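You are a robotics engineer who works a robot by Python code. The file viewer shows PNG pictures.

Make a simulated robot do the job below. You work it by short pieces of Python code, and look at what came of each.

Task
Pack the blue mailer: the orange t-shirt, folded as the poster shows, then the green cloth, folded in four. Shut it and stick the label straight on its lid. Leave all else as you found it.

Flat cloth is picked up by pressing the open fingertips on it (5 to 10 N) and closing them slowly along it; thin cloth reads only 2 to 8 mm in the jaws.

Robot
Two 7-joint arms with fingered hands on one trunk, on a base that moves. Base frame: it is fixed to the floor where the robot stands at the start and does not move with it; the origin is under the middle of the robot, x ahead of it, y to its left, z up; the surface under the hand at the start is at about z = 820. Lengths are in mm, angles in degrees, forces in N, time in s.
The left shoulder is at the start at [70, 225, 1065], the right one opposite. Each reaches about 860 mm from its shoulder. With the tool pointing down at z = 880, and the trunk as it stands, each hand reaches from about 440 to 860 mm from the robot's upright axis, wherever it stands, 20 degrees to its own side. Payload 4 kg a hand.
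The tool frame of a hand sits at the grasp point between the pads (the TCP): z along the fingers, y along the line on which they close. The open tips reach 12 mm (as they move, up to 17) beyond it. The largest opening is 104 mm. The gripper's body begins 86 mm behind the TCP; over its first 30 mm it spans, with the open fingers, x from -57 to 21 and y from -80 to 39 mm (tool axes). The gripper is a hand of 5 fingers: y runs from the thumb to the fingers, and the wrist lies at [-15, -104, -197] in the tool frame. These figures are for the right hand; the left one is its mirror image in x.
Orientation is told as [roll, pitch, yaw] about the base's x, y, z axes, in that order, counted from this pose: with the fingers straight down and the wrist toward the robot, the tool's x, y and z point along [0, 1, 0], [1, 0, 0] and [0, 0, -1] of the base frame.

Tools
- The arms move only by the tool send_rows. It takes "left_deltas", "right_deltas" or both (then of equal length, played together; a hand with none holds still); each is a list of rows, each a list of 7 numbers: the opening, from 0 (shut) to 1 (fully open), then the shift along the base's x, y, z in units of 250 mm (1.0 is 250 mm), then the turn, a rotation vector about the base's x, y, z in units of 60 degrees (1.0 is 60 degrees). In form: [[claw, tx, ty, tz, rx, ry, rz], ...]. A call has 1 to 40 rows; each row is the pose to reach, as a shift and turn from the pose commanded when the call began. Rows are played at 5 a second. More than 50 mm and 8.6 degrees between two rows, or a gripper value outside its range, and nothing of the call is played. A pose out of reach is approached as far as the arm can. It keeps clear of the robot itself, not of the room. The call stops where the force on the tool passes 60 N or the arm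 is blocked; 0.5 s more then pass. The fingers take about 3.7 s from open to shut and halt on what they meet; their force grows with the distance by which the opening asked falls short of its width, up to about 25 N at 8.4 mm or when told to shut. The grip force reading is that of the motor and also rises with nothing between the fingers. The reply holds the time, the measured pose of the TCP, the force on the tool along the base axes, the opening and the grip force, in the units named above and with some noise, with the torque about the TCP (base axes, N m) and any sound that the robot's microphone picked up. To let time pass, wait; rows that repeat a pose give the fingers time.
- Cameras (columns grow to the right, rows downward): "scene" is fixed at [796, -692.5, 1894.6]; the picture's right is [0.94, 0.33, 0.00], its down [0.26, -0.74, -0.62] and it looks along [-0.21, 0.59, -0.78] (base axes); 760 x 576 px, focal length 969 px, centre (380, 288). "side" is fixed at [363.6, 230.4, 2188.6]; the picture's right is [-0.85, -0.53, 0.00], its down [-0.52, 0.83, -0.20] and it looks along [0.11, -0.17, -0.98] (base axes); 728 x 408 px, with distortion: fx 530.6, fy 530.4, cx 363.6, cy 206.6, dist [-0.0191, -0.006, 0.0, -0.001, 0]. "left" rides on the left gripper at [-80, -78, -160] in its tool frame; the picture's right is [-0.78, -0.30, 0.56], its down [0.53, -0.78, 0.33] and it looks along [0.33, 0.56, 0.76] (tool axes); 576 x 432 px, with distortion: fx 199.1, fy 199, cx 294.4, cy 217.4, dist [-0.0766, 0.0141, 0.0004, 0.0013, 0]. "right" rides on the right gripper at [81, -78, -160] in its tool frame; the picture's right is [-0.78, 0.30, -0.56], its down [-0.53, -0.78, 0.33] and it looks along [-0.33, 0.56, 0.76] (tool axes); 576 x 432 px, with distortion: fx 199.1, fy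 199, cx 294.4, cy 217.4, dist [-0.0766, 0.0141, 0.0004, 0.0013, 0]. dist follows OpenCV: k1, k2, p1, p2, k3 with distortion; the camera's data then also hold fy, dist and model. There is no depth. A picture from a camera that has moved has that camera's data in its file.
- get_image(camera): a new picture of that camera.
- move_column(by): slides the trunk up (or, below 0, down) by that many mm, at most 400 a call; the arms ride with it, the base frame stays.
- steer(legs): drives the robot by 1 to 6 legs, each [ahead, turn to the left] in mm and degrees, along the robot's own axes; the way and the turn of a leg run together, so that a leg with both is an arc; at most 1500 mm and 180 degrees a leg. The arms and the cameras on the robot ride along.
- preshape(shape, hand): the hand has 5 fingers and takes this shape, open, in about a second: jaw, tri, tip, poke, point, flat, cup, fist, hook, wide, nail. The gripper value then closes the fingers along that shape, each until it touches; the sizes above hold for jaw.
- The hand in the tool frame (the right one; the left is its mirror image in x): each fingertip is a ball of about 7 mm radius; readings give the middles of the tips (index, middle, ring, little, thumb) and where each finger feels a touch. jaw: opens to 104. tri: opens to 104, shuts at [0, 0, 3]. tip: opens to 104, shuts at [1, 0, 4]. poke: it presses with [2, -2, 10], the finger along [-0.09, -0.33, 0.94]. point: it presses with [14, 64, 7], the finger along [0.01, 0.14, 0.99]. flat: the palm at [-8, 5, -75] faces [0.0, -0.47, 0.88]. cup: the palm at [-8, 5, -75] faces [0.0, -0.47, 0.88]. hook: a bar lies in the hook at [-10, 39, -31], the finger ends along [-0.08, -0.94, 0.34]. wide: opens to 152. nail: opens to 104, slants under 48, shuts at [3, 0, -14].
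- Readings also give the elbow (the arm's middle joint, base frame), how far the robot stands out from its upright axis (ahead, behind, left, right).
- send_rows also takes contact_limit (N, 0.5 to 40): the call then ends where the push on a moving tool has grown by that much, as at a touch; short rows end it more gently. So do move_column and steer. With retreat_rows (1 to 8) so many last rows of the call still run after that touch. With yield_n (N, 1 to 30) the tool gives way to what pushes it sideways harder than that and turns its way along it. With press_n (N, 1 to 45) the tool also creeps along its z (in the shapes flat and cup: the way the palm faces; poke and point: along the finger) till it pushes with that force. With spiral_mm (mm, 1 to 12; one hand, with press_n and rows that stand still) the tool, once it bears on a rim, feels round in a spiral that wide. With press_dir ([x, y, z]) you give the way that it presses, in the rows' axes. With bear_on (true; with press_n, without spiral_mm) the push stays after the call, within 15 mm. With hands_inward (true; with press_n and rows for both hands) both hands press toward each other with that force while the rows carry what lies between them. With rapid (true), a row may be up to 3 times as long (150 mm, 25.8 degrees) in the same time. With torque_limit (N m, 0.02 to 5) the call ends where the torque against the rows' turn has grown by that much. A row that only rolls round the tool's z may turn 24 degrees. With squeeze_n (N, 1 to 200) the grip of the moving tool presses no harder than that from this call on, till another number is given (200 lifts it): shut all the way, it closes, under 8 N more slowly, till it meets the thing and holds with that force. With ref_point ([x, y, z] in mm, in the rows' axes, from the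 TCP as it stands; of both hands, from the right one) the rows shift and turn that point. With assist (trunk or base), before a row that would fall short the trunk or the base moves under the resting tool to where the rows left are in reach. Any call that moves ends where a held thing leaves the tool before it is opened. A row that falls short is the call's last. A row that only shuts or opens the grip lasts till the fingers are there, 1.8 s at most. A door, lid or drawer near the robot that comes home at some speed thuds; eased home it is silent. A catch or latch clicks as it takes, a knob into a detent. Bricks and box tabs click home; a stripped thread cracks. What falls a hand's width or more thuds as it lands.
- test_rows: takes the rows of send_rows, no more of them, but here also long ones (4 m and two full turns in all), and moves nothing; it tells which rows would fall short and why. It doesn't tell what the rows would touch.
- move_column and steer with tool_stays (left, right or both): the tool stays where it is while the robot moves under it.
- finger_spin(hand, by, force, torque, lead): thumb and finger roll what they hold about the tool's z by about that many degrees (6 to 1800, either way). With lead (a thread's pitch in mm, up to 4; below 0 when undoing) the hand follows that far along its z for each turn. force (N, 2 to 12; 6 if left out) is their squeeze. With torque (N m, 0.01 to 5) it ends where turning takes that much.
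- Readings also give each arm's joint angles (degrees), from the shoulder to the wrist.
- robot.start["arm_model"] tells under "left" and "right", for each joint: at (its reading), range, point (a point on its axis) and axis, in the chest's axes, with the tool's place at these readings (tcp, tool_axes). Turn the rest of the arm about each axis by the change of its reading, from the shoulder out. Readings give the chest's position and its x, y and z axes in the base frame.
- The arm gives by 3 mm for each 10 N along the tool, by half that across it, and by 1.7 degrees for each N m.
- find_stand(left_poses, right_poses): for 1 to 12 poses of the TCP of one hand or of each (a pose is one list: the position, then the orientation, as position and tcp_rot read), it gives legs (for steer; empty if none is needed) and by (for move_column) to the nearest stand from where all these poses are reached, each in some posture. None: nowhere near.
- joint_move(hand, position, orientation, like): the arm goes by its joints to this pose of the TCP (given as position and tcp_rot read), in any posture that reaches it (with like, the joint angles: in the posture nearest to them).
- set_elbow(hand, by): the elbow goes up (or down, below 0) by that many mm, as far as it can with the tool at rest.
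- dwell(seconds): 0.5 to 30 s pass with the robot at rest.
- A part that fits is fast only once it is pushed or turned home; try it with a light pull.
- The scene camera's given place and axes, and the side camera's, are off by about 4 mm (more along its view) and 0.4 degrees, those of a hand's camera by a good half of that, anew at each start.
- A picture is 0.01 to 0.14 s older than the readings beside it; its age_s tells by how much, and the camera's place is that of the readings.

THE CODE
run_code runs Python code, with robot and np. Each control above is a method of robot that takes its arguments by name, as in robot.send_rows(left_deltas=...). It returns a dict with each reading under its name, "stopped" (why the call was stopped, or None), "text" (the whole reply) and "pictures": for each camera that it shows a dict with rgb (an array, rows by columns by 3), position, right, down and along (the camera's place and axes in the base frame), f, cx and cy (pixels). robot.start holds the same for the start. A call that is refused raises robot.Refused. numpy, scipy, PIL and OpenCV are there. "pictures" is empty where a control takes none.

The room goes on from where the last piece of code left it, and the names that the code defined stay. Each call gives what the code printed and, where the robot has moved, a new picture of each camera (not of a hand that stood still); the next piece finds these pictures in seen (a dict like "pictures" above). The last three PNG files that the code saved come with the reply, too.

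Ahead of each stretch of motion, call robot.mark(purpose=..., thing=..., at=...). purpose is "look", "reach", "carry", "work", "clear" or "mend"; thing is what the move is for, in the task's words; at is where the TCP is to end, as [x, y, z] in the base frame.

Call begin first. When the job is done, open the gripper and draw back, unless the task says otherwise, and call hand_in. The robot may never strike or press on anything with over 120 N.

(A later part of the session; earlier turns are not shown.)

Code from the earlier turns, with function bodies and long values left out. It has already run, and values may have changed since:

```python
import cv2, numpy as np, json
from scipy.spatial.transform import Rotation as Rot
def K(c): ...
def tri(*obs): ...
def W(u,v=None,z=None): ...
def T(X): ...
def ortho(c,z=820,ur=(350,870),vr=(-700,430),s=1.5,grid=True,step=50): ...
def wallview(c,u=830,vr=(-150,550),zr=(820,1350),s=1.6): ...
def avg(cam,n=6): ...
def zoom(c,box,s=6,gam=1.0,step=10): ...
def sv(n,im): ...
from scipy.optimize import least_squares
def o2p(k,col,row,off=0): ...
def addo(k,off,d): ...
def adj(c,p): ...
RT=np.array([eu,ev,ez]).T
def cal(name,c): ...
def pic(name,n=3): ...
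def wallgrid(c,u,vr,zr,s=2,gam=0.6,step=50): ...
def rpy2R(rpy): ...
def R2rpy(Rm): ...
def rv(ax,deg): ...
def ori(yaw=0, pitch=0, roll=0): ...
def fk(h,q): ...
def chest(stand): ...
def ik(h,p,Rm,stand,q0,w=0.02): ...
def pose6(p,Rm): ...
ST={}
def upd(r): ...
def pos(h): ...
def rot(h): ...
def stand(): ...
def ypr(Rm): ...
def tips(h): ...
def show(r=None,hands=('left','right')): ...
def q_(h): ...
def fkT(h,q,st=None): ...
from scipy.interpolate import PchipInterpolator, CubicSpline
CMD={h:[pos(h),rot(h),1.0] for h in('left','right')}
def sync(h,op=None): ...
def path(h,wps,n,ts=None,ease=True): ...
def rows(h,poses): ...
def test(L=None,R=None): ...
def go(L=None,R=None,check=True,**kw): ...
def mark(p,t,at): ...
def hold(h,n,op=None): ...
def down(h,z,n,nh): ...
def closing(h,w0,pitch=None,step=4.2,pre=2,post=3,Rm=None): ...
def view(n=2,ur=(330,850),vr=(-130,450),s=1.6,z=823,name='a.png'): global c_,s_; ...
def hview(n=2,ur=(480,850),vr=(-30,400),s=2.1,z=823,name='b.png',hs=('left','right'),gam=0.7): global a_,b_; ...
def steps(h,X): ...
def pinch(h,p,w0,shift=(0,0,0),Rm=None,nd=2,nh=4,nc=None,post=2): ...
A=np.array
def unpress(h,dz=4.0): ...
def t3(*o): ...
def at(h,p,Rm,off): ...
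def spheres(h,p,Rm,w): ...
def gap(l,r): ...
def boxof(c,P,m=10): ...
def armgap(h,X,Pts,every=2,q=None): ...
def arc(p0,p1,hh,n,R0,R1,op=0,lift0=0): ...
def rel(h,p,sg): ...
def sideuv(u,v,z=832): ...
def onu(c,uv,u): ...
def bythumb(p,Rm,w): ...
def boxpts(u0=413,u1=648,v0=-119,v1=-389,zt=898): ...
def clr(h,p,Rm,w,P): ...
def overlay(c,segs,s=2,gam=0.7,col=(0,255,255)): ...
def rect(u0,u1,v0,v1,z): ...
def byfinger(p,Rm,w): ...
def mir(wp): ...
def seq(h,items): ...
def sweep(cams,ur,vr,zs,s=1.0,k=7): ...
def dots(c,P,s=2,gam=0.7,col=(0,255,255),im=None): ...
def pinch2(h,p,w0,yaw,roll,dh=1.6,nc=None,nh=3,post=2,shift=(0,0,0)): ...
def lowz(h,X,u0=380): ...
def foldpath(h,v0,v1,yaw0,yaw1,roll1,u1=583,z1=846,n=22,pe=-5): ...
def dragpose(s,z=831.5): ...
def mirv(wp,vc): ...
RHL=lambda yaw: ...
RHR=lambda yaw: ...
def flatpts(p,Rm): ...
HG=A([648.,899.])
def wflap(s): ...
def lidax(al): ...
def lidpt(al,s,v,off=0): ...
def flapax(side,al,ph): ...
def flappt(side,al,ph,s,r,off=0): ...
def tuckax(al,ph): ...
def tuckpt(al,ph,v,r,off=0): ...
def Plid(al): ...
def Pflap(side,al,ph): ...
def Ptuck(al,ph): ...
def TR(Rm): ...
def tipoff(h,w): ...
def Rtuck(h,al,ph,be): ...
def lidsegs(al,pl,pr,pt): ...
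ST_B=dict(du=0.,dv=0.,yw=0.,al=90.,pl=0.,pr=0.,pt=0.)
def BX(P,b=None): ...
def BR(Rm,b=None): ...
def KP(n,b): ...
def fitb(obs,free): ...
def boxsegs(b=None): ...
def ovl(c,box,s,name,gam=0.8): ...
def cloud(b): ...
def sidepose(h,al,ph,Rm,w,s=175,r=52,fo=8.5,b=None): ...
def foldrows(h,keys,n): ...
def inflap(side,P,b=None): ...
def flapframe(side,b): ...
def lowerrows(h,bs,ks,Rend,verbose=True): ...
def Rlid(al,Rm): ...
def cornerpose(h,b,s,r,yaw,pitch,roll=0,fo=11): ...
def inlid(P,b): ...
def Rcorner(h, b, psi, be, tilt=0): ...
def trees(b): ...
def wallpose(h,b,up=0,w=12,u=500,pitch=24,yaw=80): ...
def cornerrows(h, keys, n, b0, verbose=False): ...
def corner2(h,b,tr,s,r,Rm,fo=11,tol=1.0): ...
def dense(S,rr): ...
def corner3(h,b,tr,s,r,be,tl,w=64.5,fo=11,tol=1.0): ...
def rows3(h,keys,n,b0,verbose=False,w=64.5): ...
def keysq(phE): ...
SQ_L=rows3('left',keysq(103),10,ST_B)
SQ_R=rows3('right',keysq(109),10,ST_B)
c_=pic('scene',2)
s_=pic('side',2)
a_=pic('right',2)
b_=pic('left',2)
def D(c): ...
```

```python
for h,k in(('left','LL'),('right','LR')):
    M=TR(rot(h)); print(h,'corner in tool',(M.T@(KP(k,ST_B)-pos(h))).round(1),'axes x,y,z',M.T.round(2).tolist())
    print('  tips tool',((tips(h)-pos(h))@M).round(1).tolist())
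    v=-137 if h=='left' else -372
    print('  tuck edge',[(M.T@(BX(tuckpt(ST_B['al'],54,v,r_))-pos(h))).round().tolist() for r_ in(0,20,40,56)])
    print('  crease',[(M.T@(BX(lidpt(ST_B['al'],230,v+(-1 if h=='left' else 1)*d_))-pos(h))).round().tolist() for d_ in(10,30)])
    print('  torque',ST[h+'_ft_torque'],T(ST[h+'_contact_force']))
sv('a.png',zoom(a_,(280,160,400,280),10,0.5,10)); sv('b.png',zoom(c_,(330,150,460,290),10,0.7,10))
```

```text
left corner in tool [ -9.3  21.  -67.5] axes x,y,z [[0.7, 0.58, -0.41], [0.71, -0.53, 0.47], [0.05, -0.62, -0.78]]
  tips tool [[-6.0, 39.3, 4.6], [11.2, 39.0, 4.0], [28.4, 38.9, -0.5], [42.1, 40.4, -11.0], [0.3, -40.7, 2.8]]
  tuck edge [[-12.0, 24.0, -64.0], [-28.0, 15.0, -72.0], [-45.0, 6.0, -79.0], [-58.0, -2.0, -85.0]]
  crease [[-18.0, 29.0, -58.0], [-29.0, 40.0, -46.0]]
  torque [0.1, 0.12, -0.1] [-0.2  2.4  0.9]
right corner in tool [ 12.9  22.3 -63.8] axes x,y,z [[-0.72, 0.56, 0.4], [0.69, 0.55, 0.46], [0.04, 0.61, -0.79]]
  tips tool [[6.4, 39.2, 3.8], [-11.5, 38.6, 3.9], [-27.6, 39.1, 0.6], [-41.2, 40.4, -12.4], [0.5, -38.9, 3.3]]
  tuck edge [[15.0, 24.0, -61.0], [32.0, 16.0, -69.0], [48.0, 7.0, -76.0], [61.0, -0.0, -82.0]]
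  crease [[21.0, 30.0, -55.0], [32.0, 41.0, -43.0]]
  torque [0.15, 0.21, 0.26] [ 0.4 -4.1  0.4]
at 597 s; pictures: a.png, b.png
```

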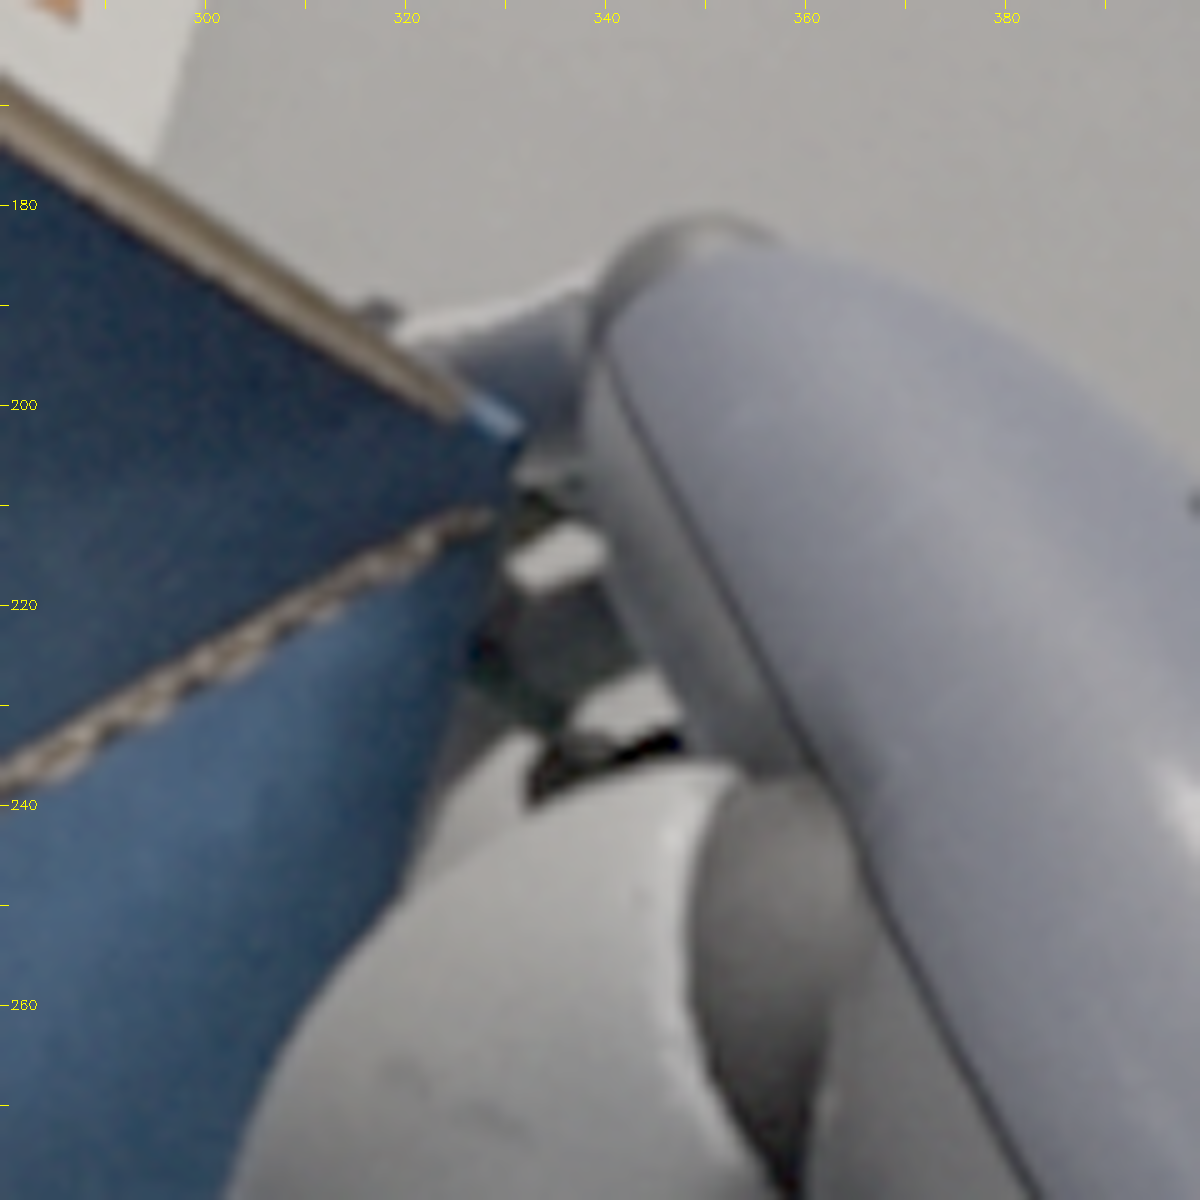

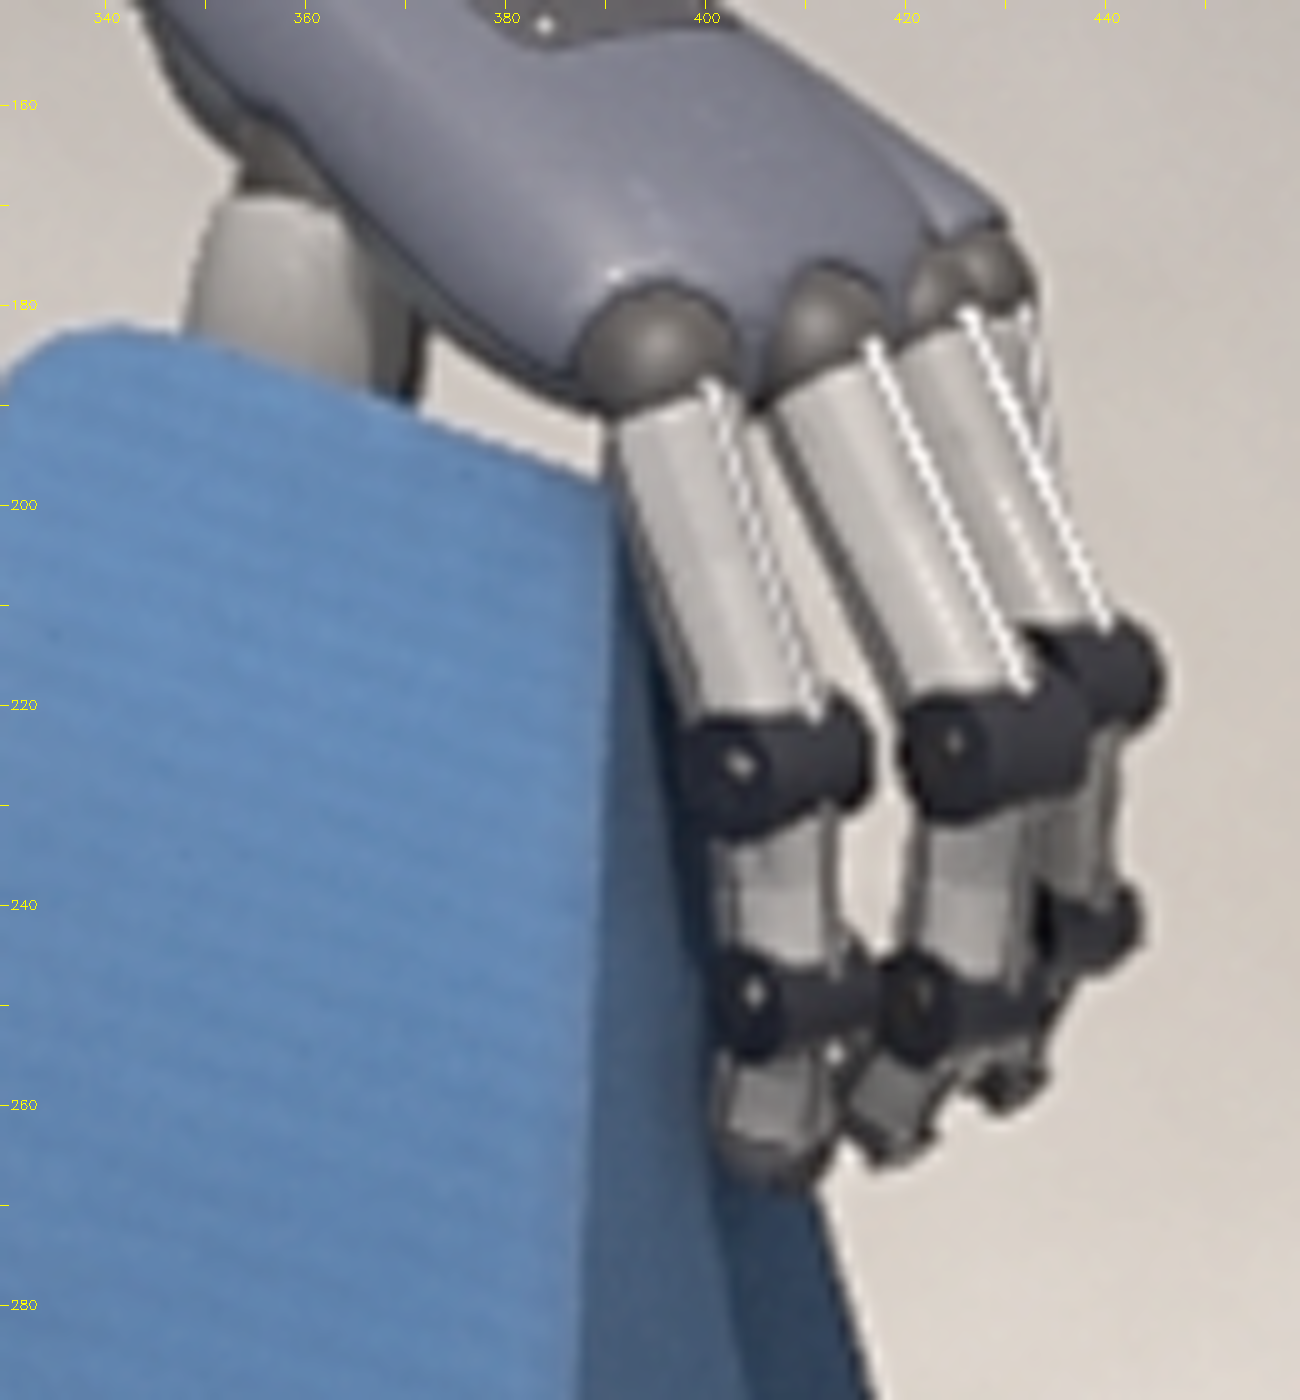

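```python
def hingerows(h,dal,du=0,dv=0,b=None):
    b=b or ST_B; o=BX(A([HG[0],-254,HG[1]]),b); ax=BX(A([HG[0],-253,HG[1]]),b)-o; out=[]
    dal=np.atleast_1d(dal); du=np.broadcast_to(du,dal.shape); dv=np.broadcast_to(dv,dal.shape)
    for d_,u_,v_ in zip(dal,du,dv):
        M=rv(ax,-d_); out.append((o+M@(CMD[h][0]-o)+[u_,v_,0],RT@M@RT.T@CMD[h][1],CMD[h][2]))
    return out
test(hingerows('left',np.arange(5,56,5),np.linspace(0,60,11)),hingerows('right',np.arange(5,56,5),np.linspace(0,60,11)))
dal=[0,0,0,1,2.5,4.2,6,8,10]
XL=hingerows('left',dal); XR=hingerows('right',dal); print(XL[-1][0]-CMD['left'][0])
pd=-(BX(lidpt(75,1,-254))-BX(lidpt(75,0,-254))); 
mark('work','mailer lid',XR[-1][0])
r=go(L=XL,R=XR,press_n=6,press_dir=[float(x) for x in W(pd)])
c_=pic('scene',2);s_=pic('side',2);a_=pic('right',2);b_=pic('left',2)
ST_B.update(al=68.4)
ovl(c_,(160,100,560,570),3,'a.png'); ovl(a_,(0,40,400,432),4,'b.png',0.6); ovl(b_,(200,40,576,432),4,'c.png',0.6)
```

```text
test: every row is in reach
[-26.8  -0.1 -11.4]
test: every row is in reach
t 599.0 stopped: None
  > left_touch: [[-14.1, 24.0, -72.5], -, -, -, [-1.5, -35.7, 5.5]]
  > right_touch: [[15.9, 25.9, -70.7], -, -, -, [2.4, -35.1, 7.2]]
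  > left joints allow a turn about the tool's z of: [330.0, -10.0]
  > right joints allow a turn about the tool's z of: [190.0, -360.0]
stand [ -21.9 -374.4    2.9 1146.1]
left [ 499.9 -169.8 1041.4] ypr [-40.6  36.  -20.3] F [-2.2  1.   3.7] w 64.0 g 0.1 elbow [ 139.  162. 1081.] q [ 56.  69. -52. 108. -52.  34. 148.]
right [ 502.3 -367.8 1038.7] ypr [43.2 35.3 19.3] F [-3.2 -1.7  0. ] w 63.8 g 0.0 elbow [ 290. -819. 1229.] q [ 114.   48. -122.  119.  -20.   -9.  136.]
at 599 s; pictures: scene, right, left, side, a.png, b.png, c.png
```

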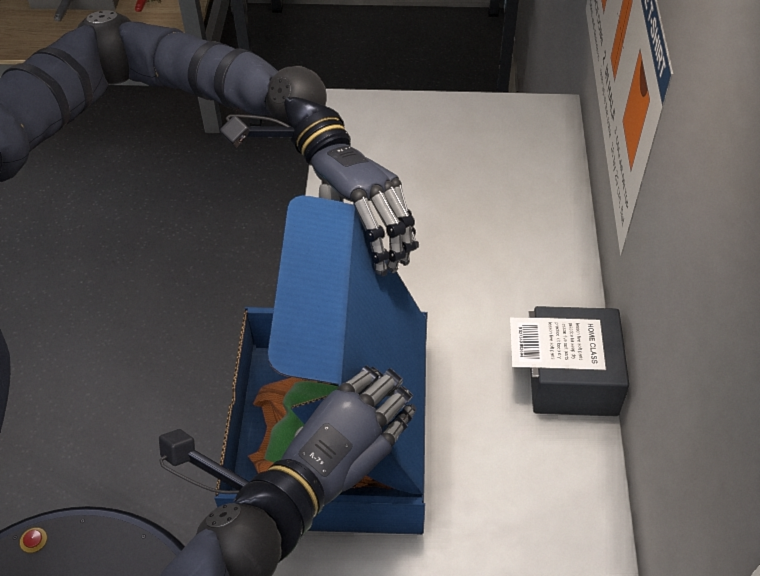

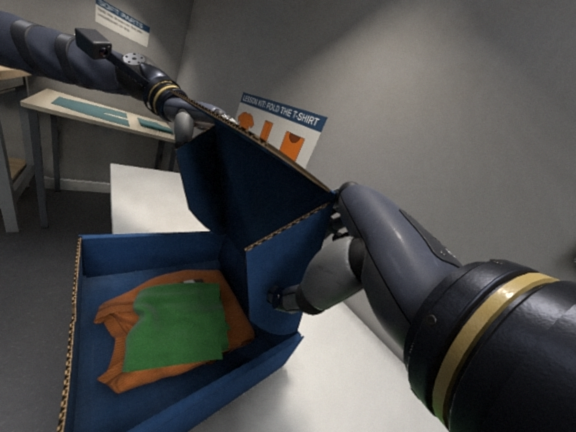

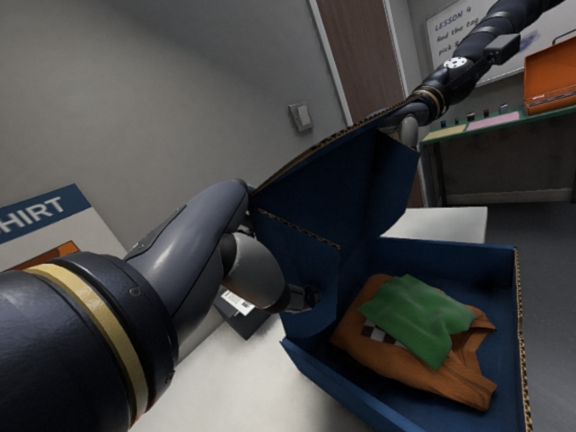

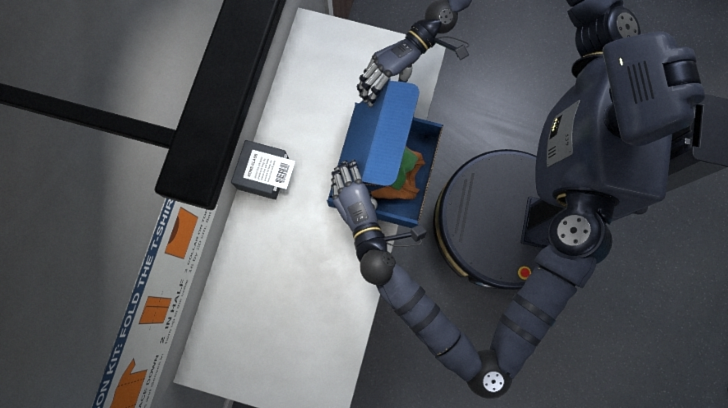

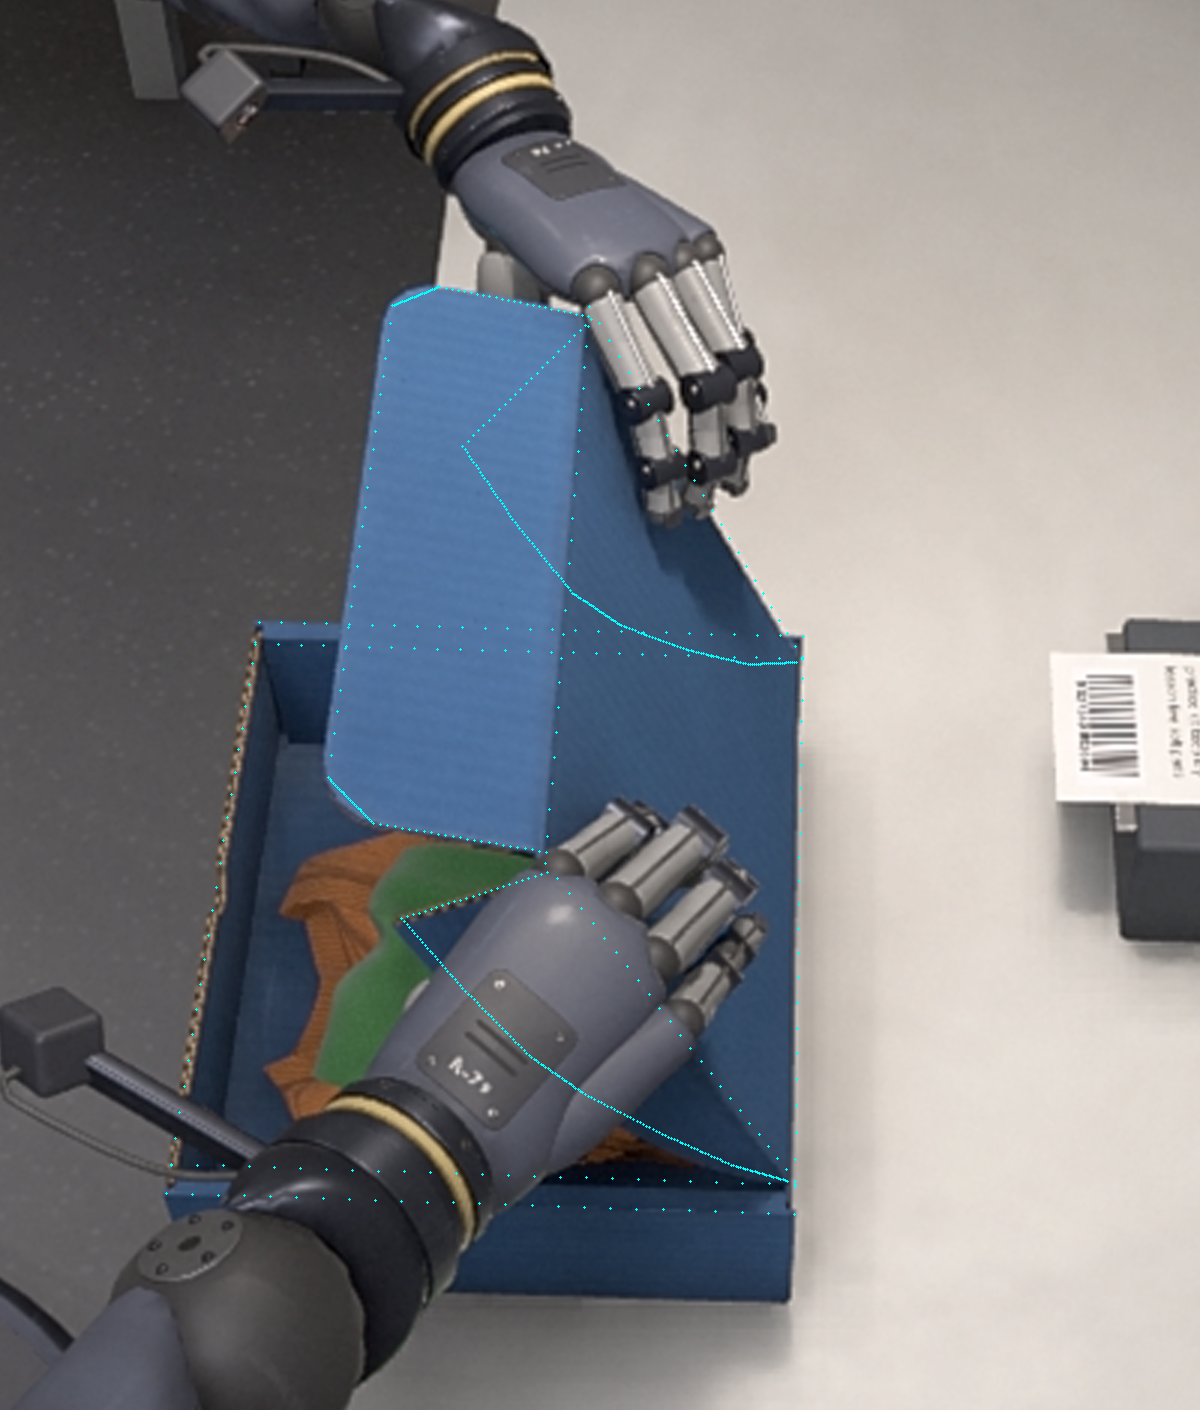

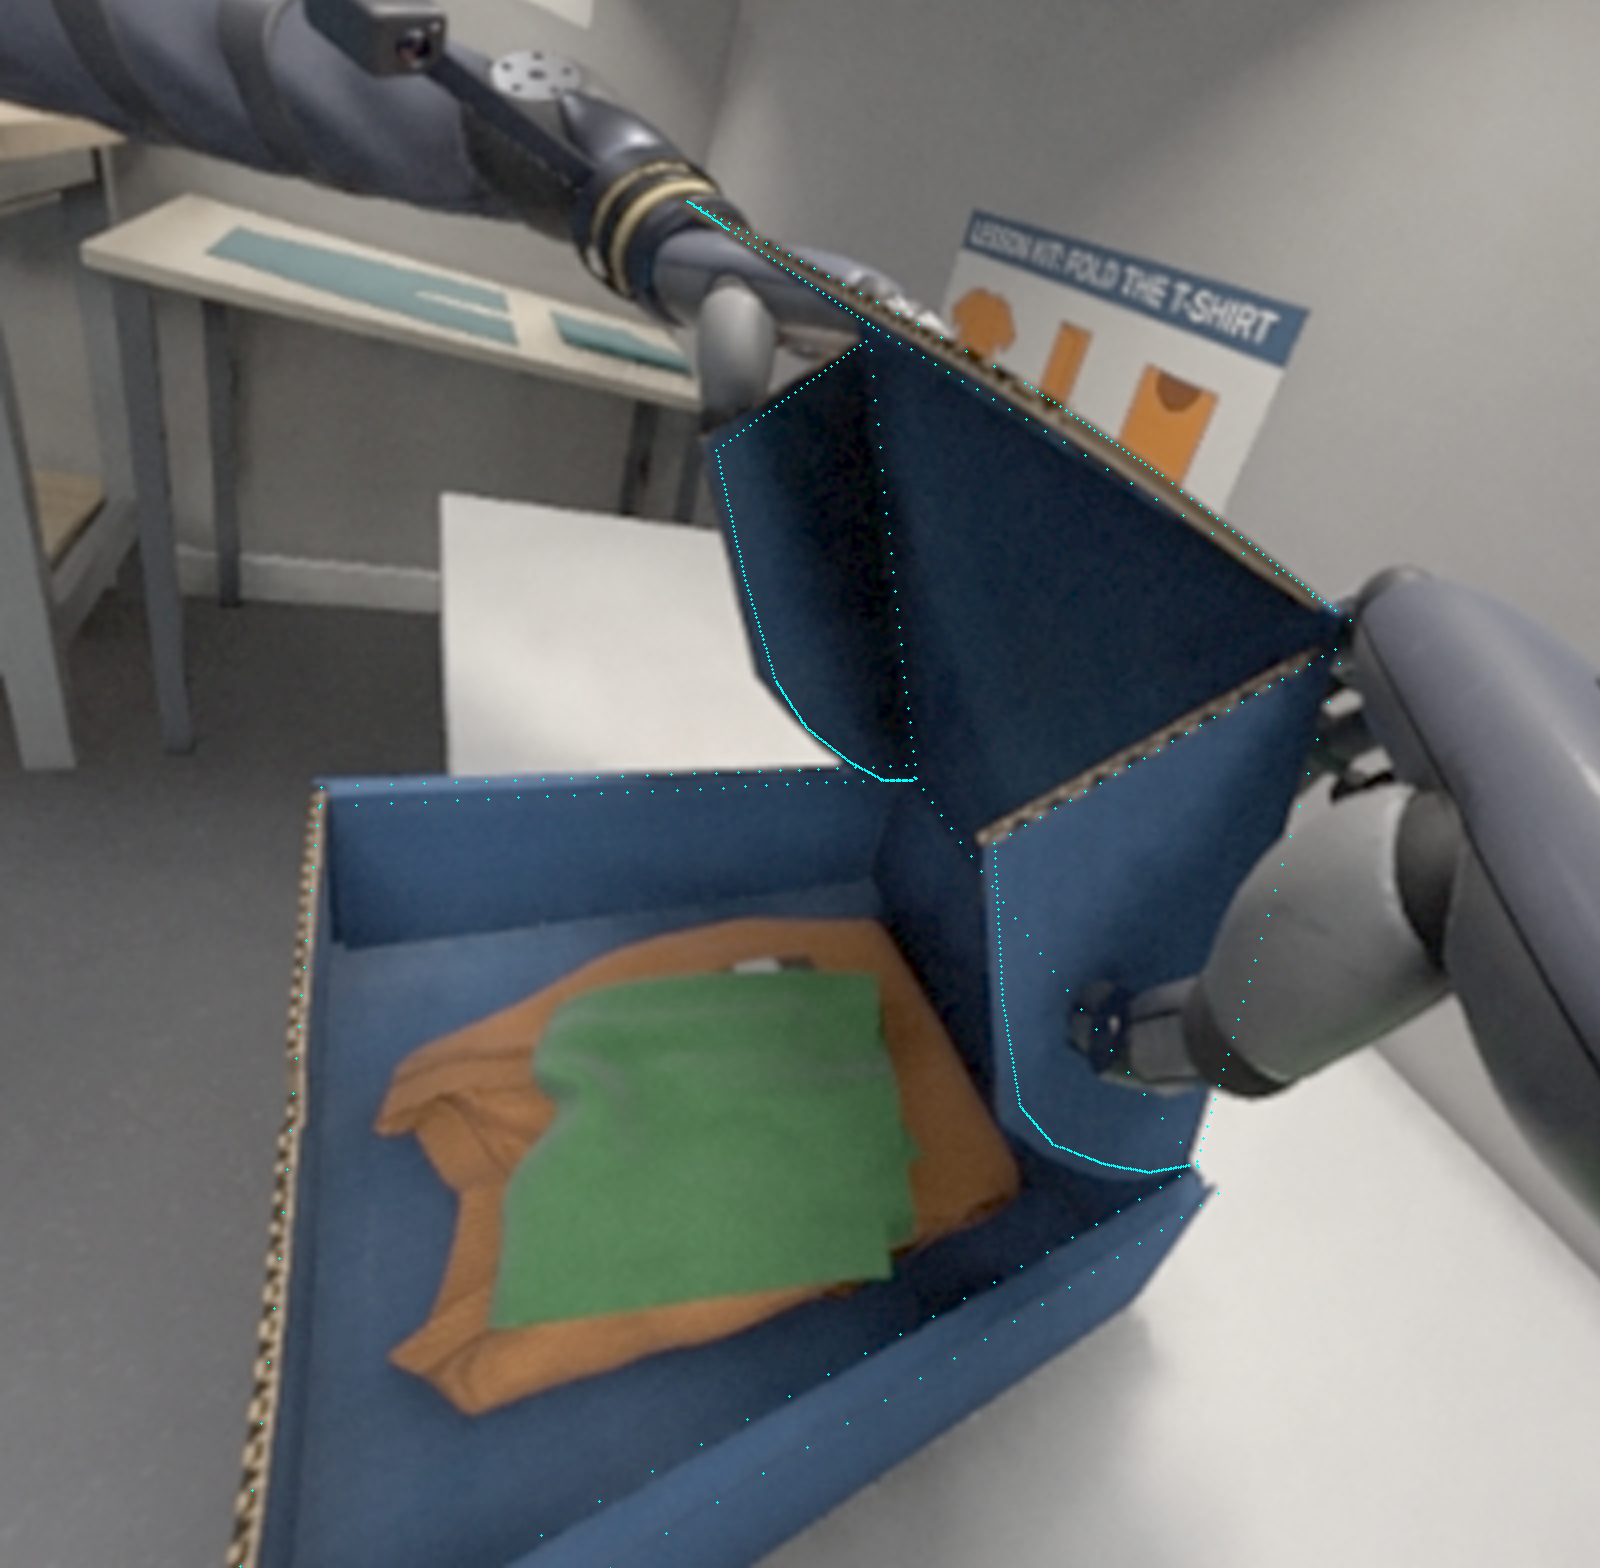

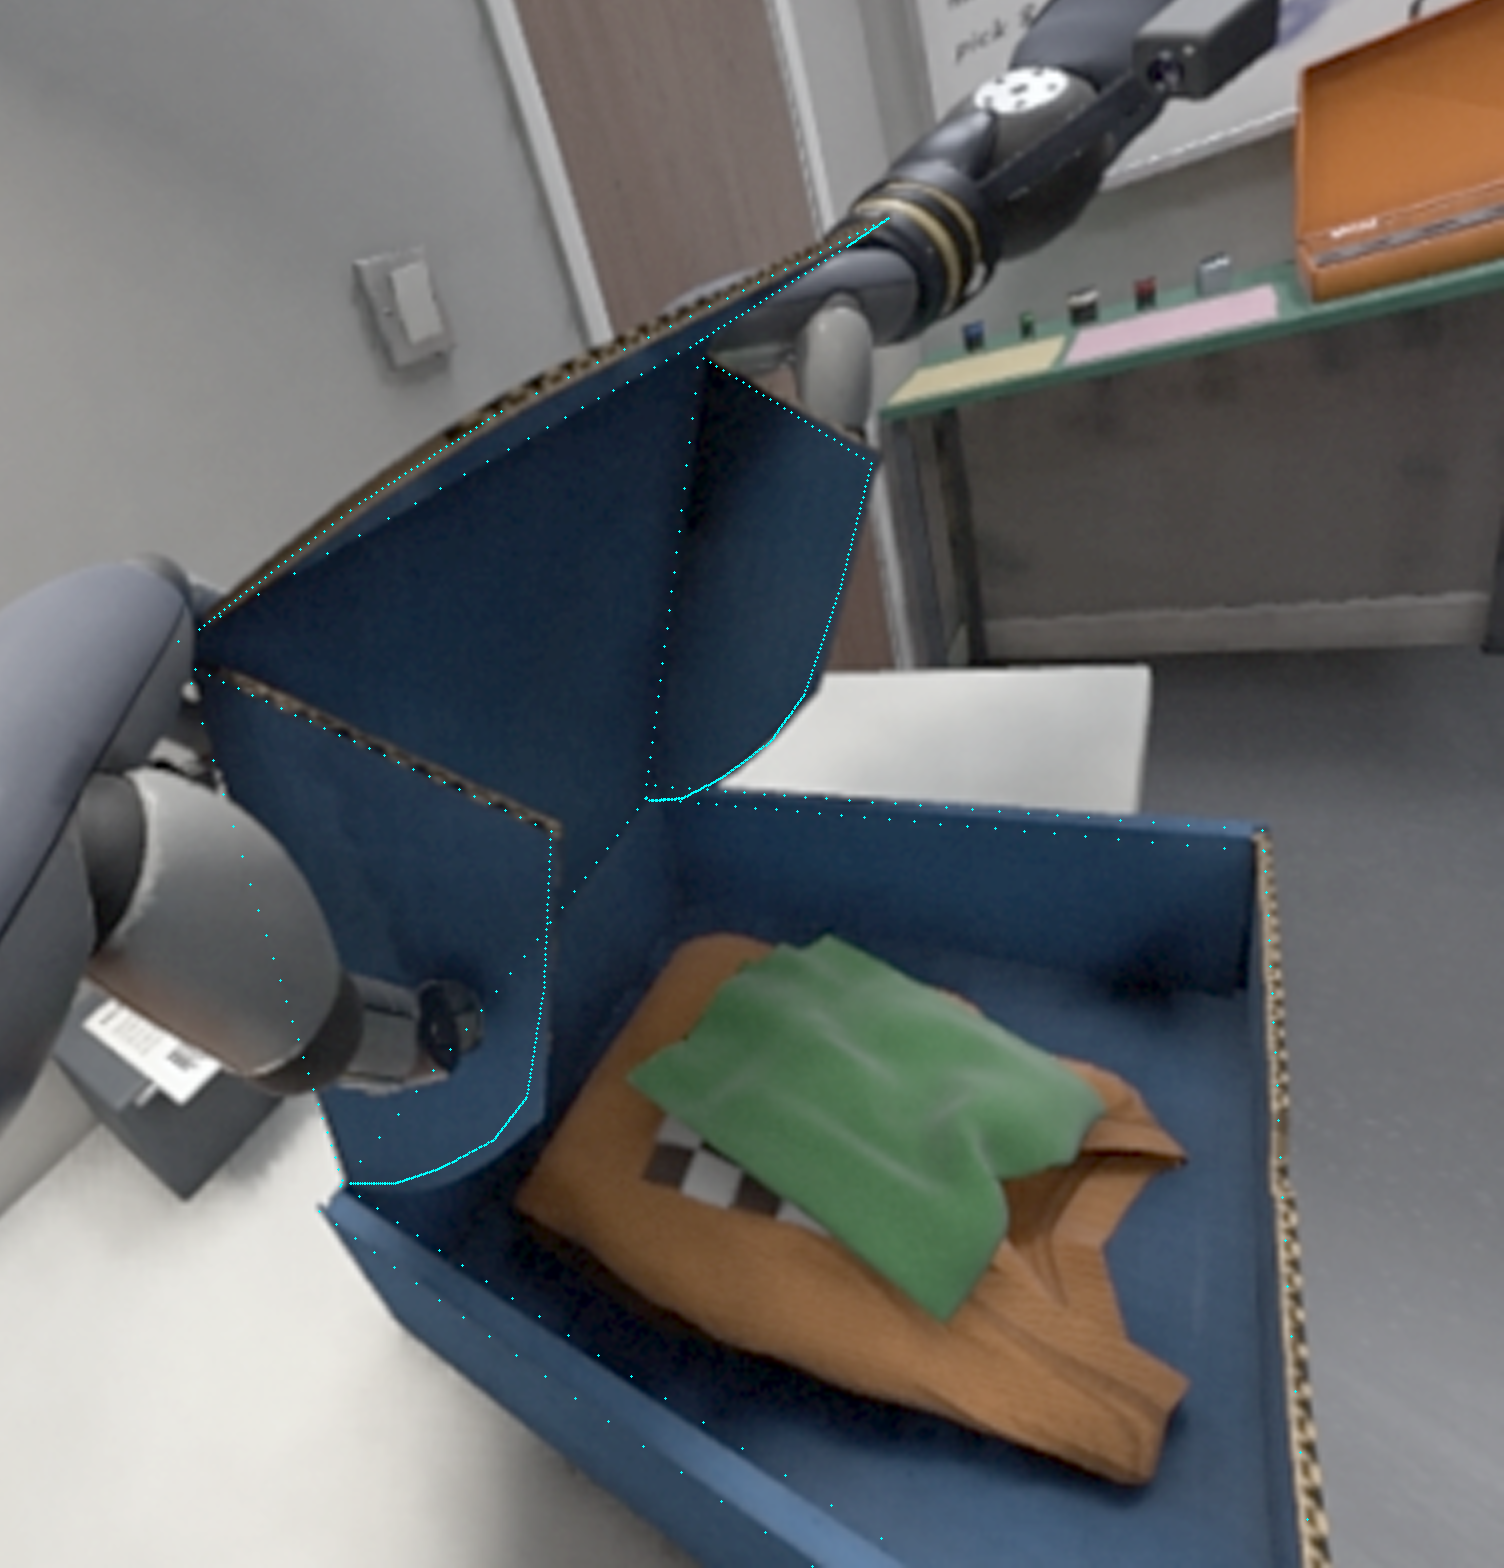

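```python
for h in('left','right'): print(inflap(h[0].upper(),tips(h))[4],inlid(tips(h)[0],ST_B).round())
alv=A([66.5,63.5,60,56.5,53,50,47.5,45.2,43,41,39.3,38]); duv=np.interp(alv,[38,43,50,54],[48,30,6,0])
XL=hingerows('left',68.4-alv,duv); XR=hingerows('right',68.4-alv,duv)
for al_,du_ in((38,48),(32,60),(28,66),(24,66)):
    b=dict(ST_B,al=al_,du=ST_B['du']+du_); c=cloud(b)
    print(al_,[clr(h,*hingerows(h,68.4-al_,du_)[0][:2],64,c['box']) for h in('left','right')])
print(steps('left',XL))
mark('work','mailer lid',XR[-1][0])
r=go(L=XL,R=XR)
c_=pic('scene',2);s_=pic('side',2);a_=pic('right',2);b_=pic('left',2)
ST_B.update(al=38,du=ST_B['du']+48)
ovl(c_,(140,140,560,570),3,'a.png'); ovl(a_,(0,40,400,432),4,'b.png',0.5); ovl(b_,(200,40,576,432),4,'c.png',0.5)
```

```text
[145.6  50.8  12.2] [173.  52.   8.]
[142.7  50.2   8.4] [171. 196.   6.]
38 [(40, 25), (40, 25)]
32 [(24, 25), (23, 25)]
28 [(12, 25), (12, 25)]
24 [(1, 25), (1, 25)]
(np.float64(9.9), np.float64(3.5))
test: every row is in reach
t 601.9 stopped: None
  > left_touch: [[-15.0, 22.8, -73.5], -, -, -, [-1.7, -34.2, 6.9]]
  > right_touch: [-, -, -, -, [2.7, -35.4, 6.7]]
  > left joints allow a turn about the tool's z of: [260.0, -180.0]
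  > right joints allow a turn about the tool's z of: [140.0, -90.0]
stand [ -21.3 -374.4    2.9 1147. ]
left [ 487.1 -169.6  981. ] ypr [-65.8  54.3  14.4] F [-1.4  1.   2.3] w 63.2 g 0.3 elbow [ 83. 143. 994.] q [ 15.  62. -23. 112. -32.  27.  88.]
right [ 491.1 -368.1  980.4] ypr [ 68.1  53.4 -15.3] F [-2.5 -2.4  0.2] w 63.8 g 0.0 elbow [ 289. -832. 1125.] q [  86.   52. -113.  122.  -61.  -30.  129.]
at 602 s; pictures: scene, right, left, side, a.png, b.png, c.png
```

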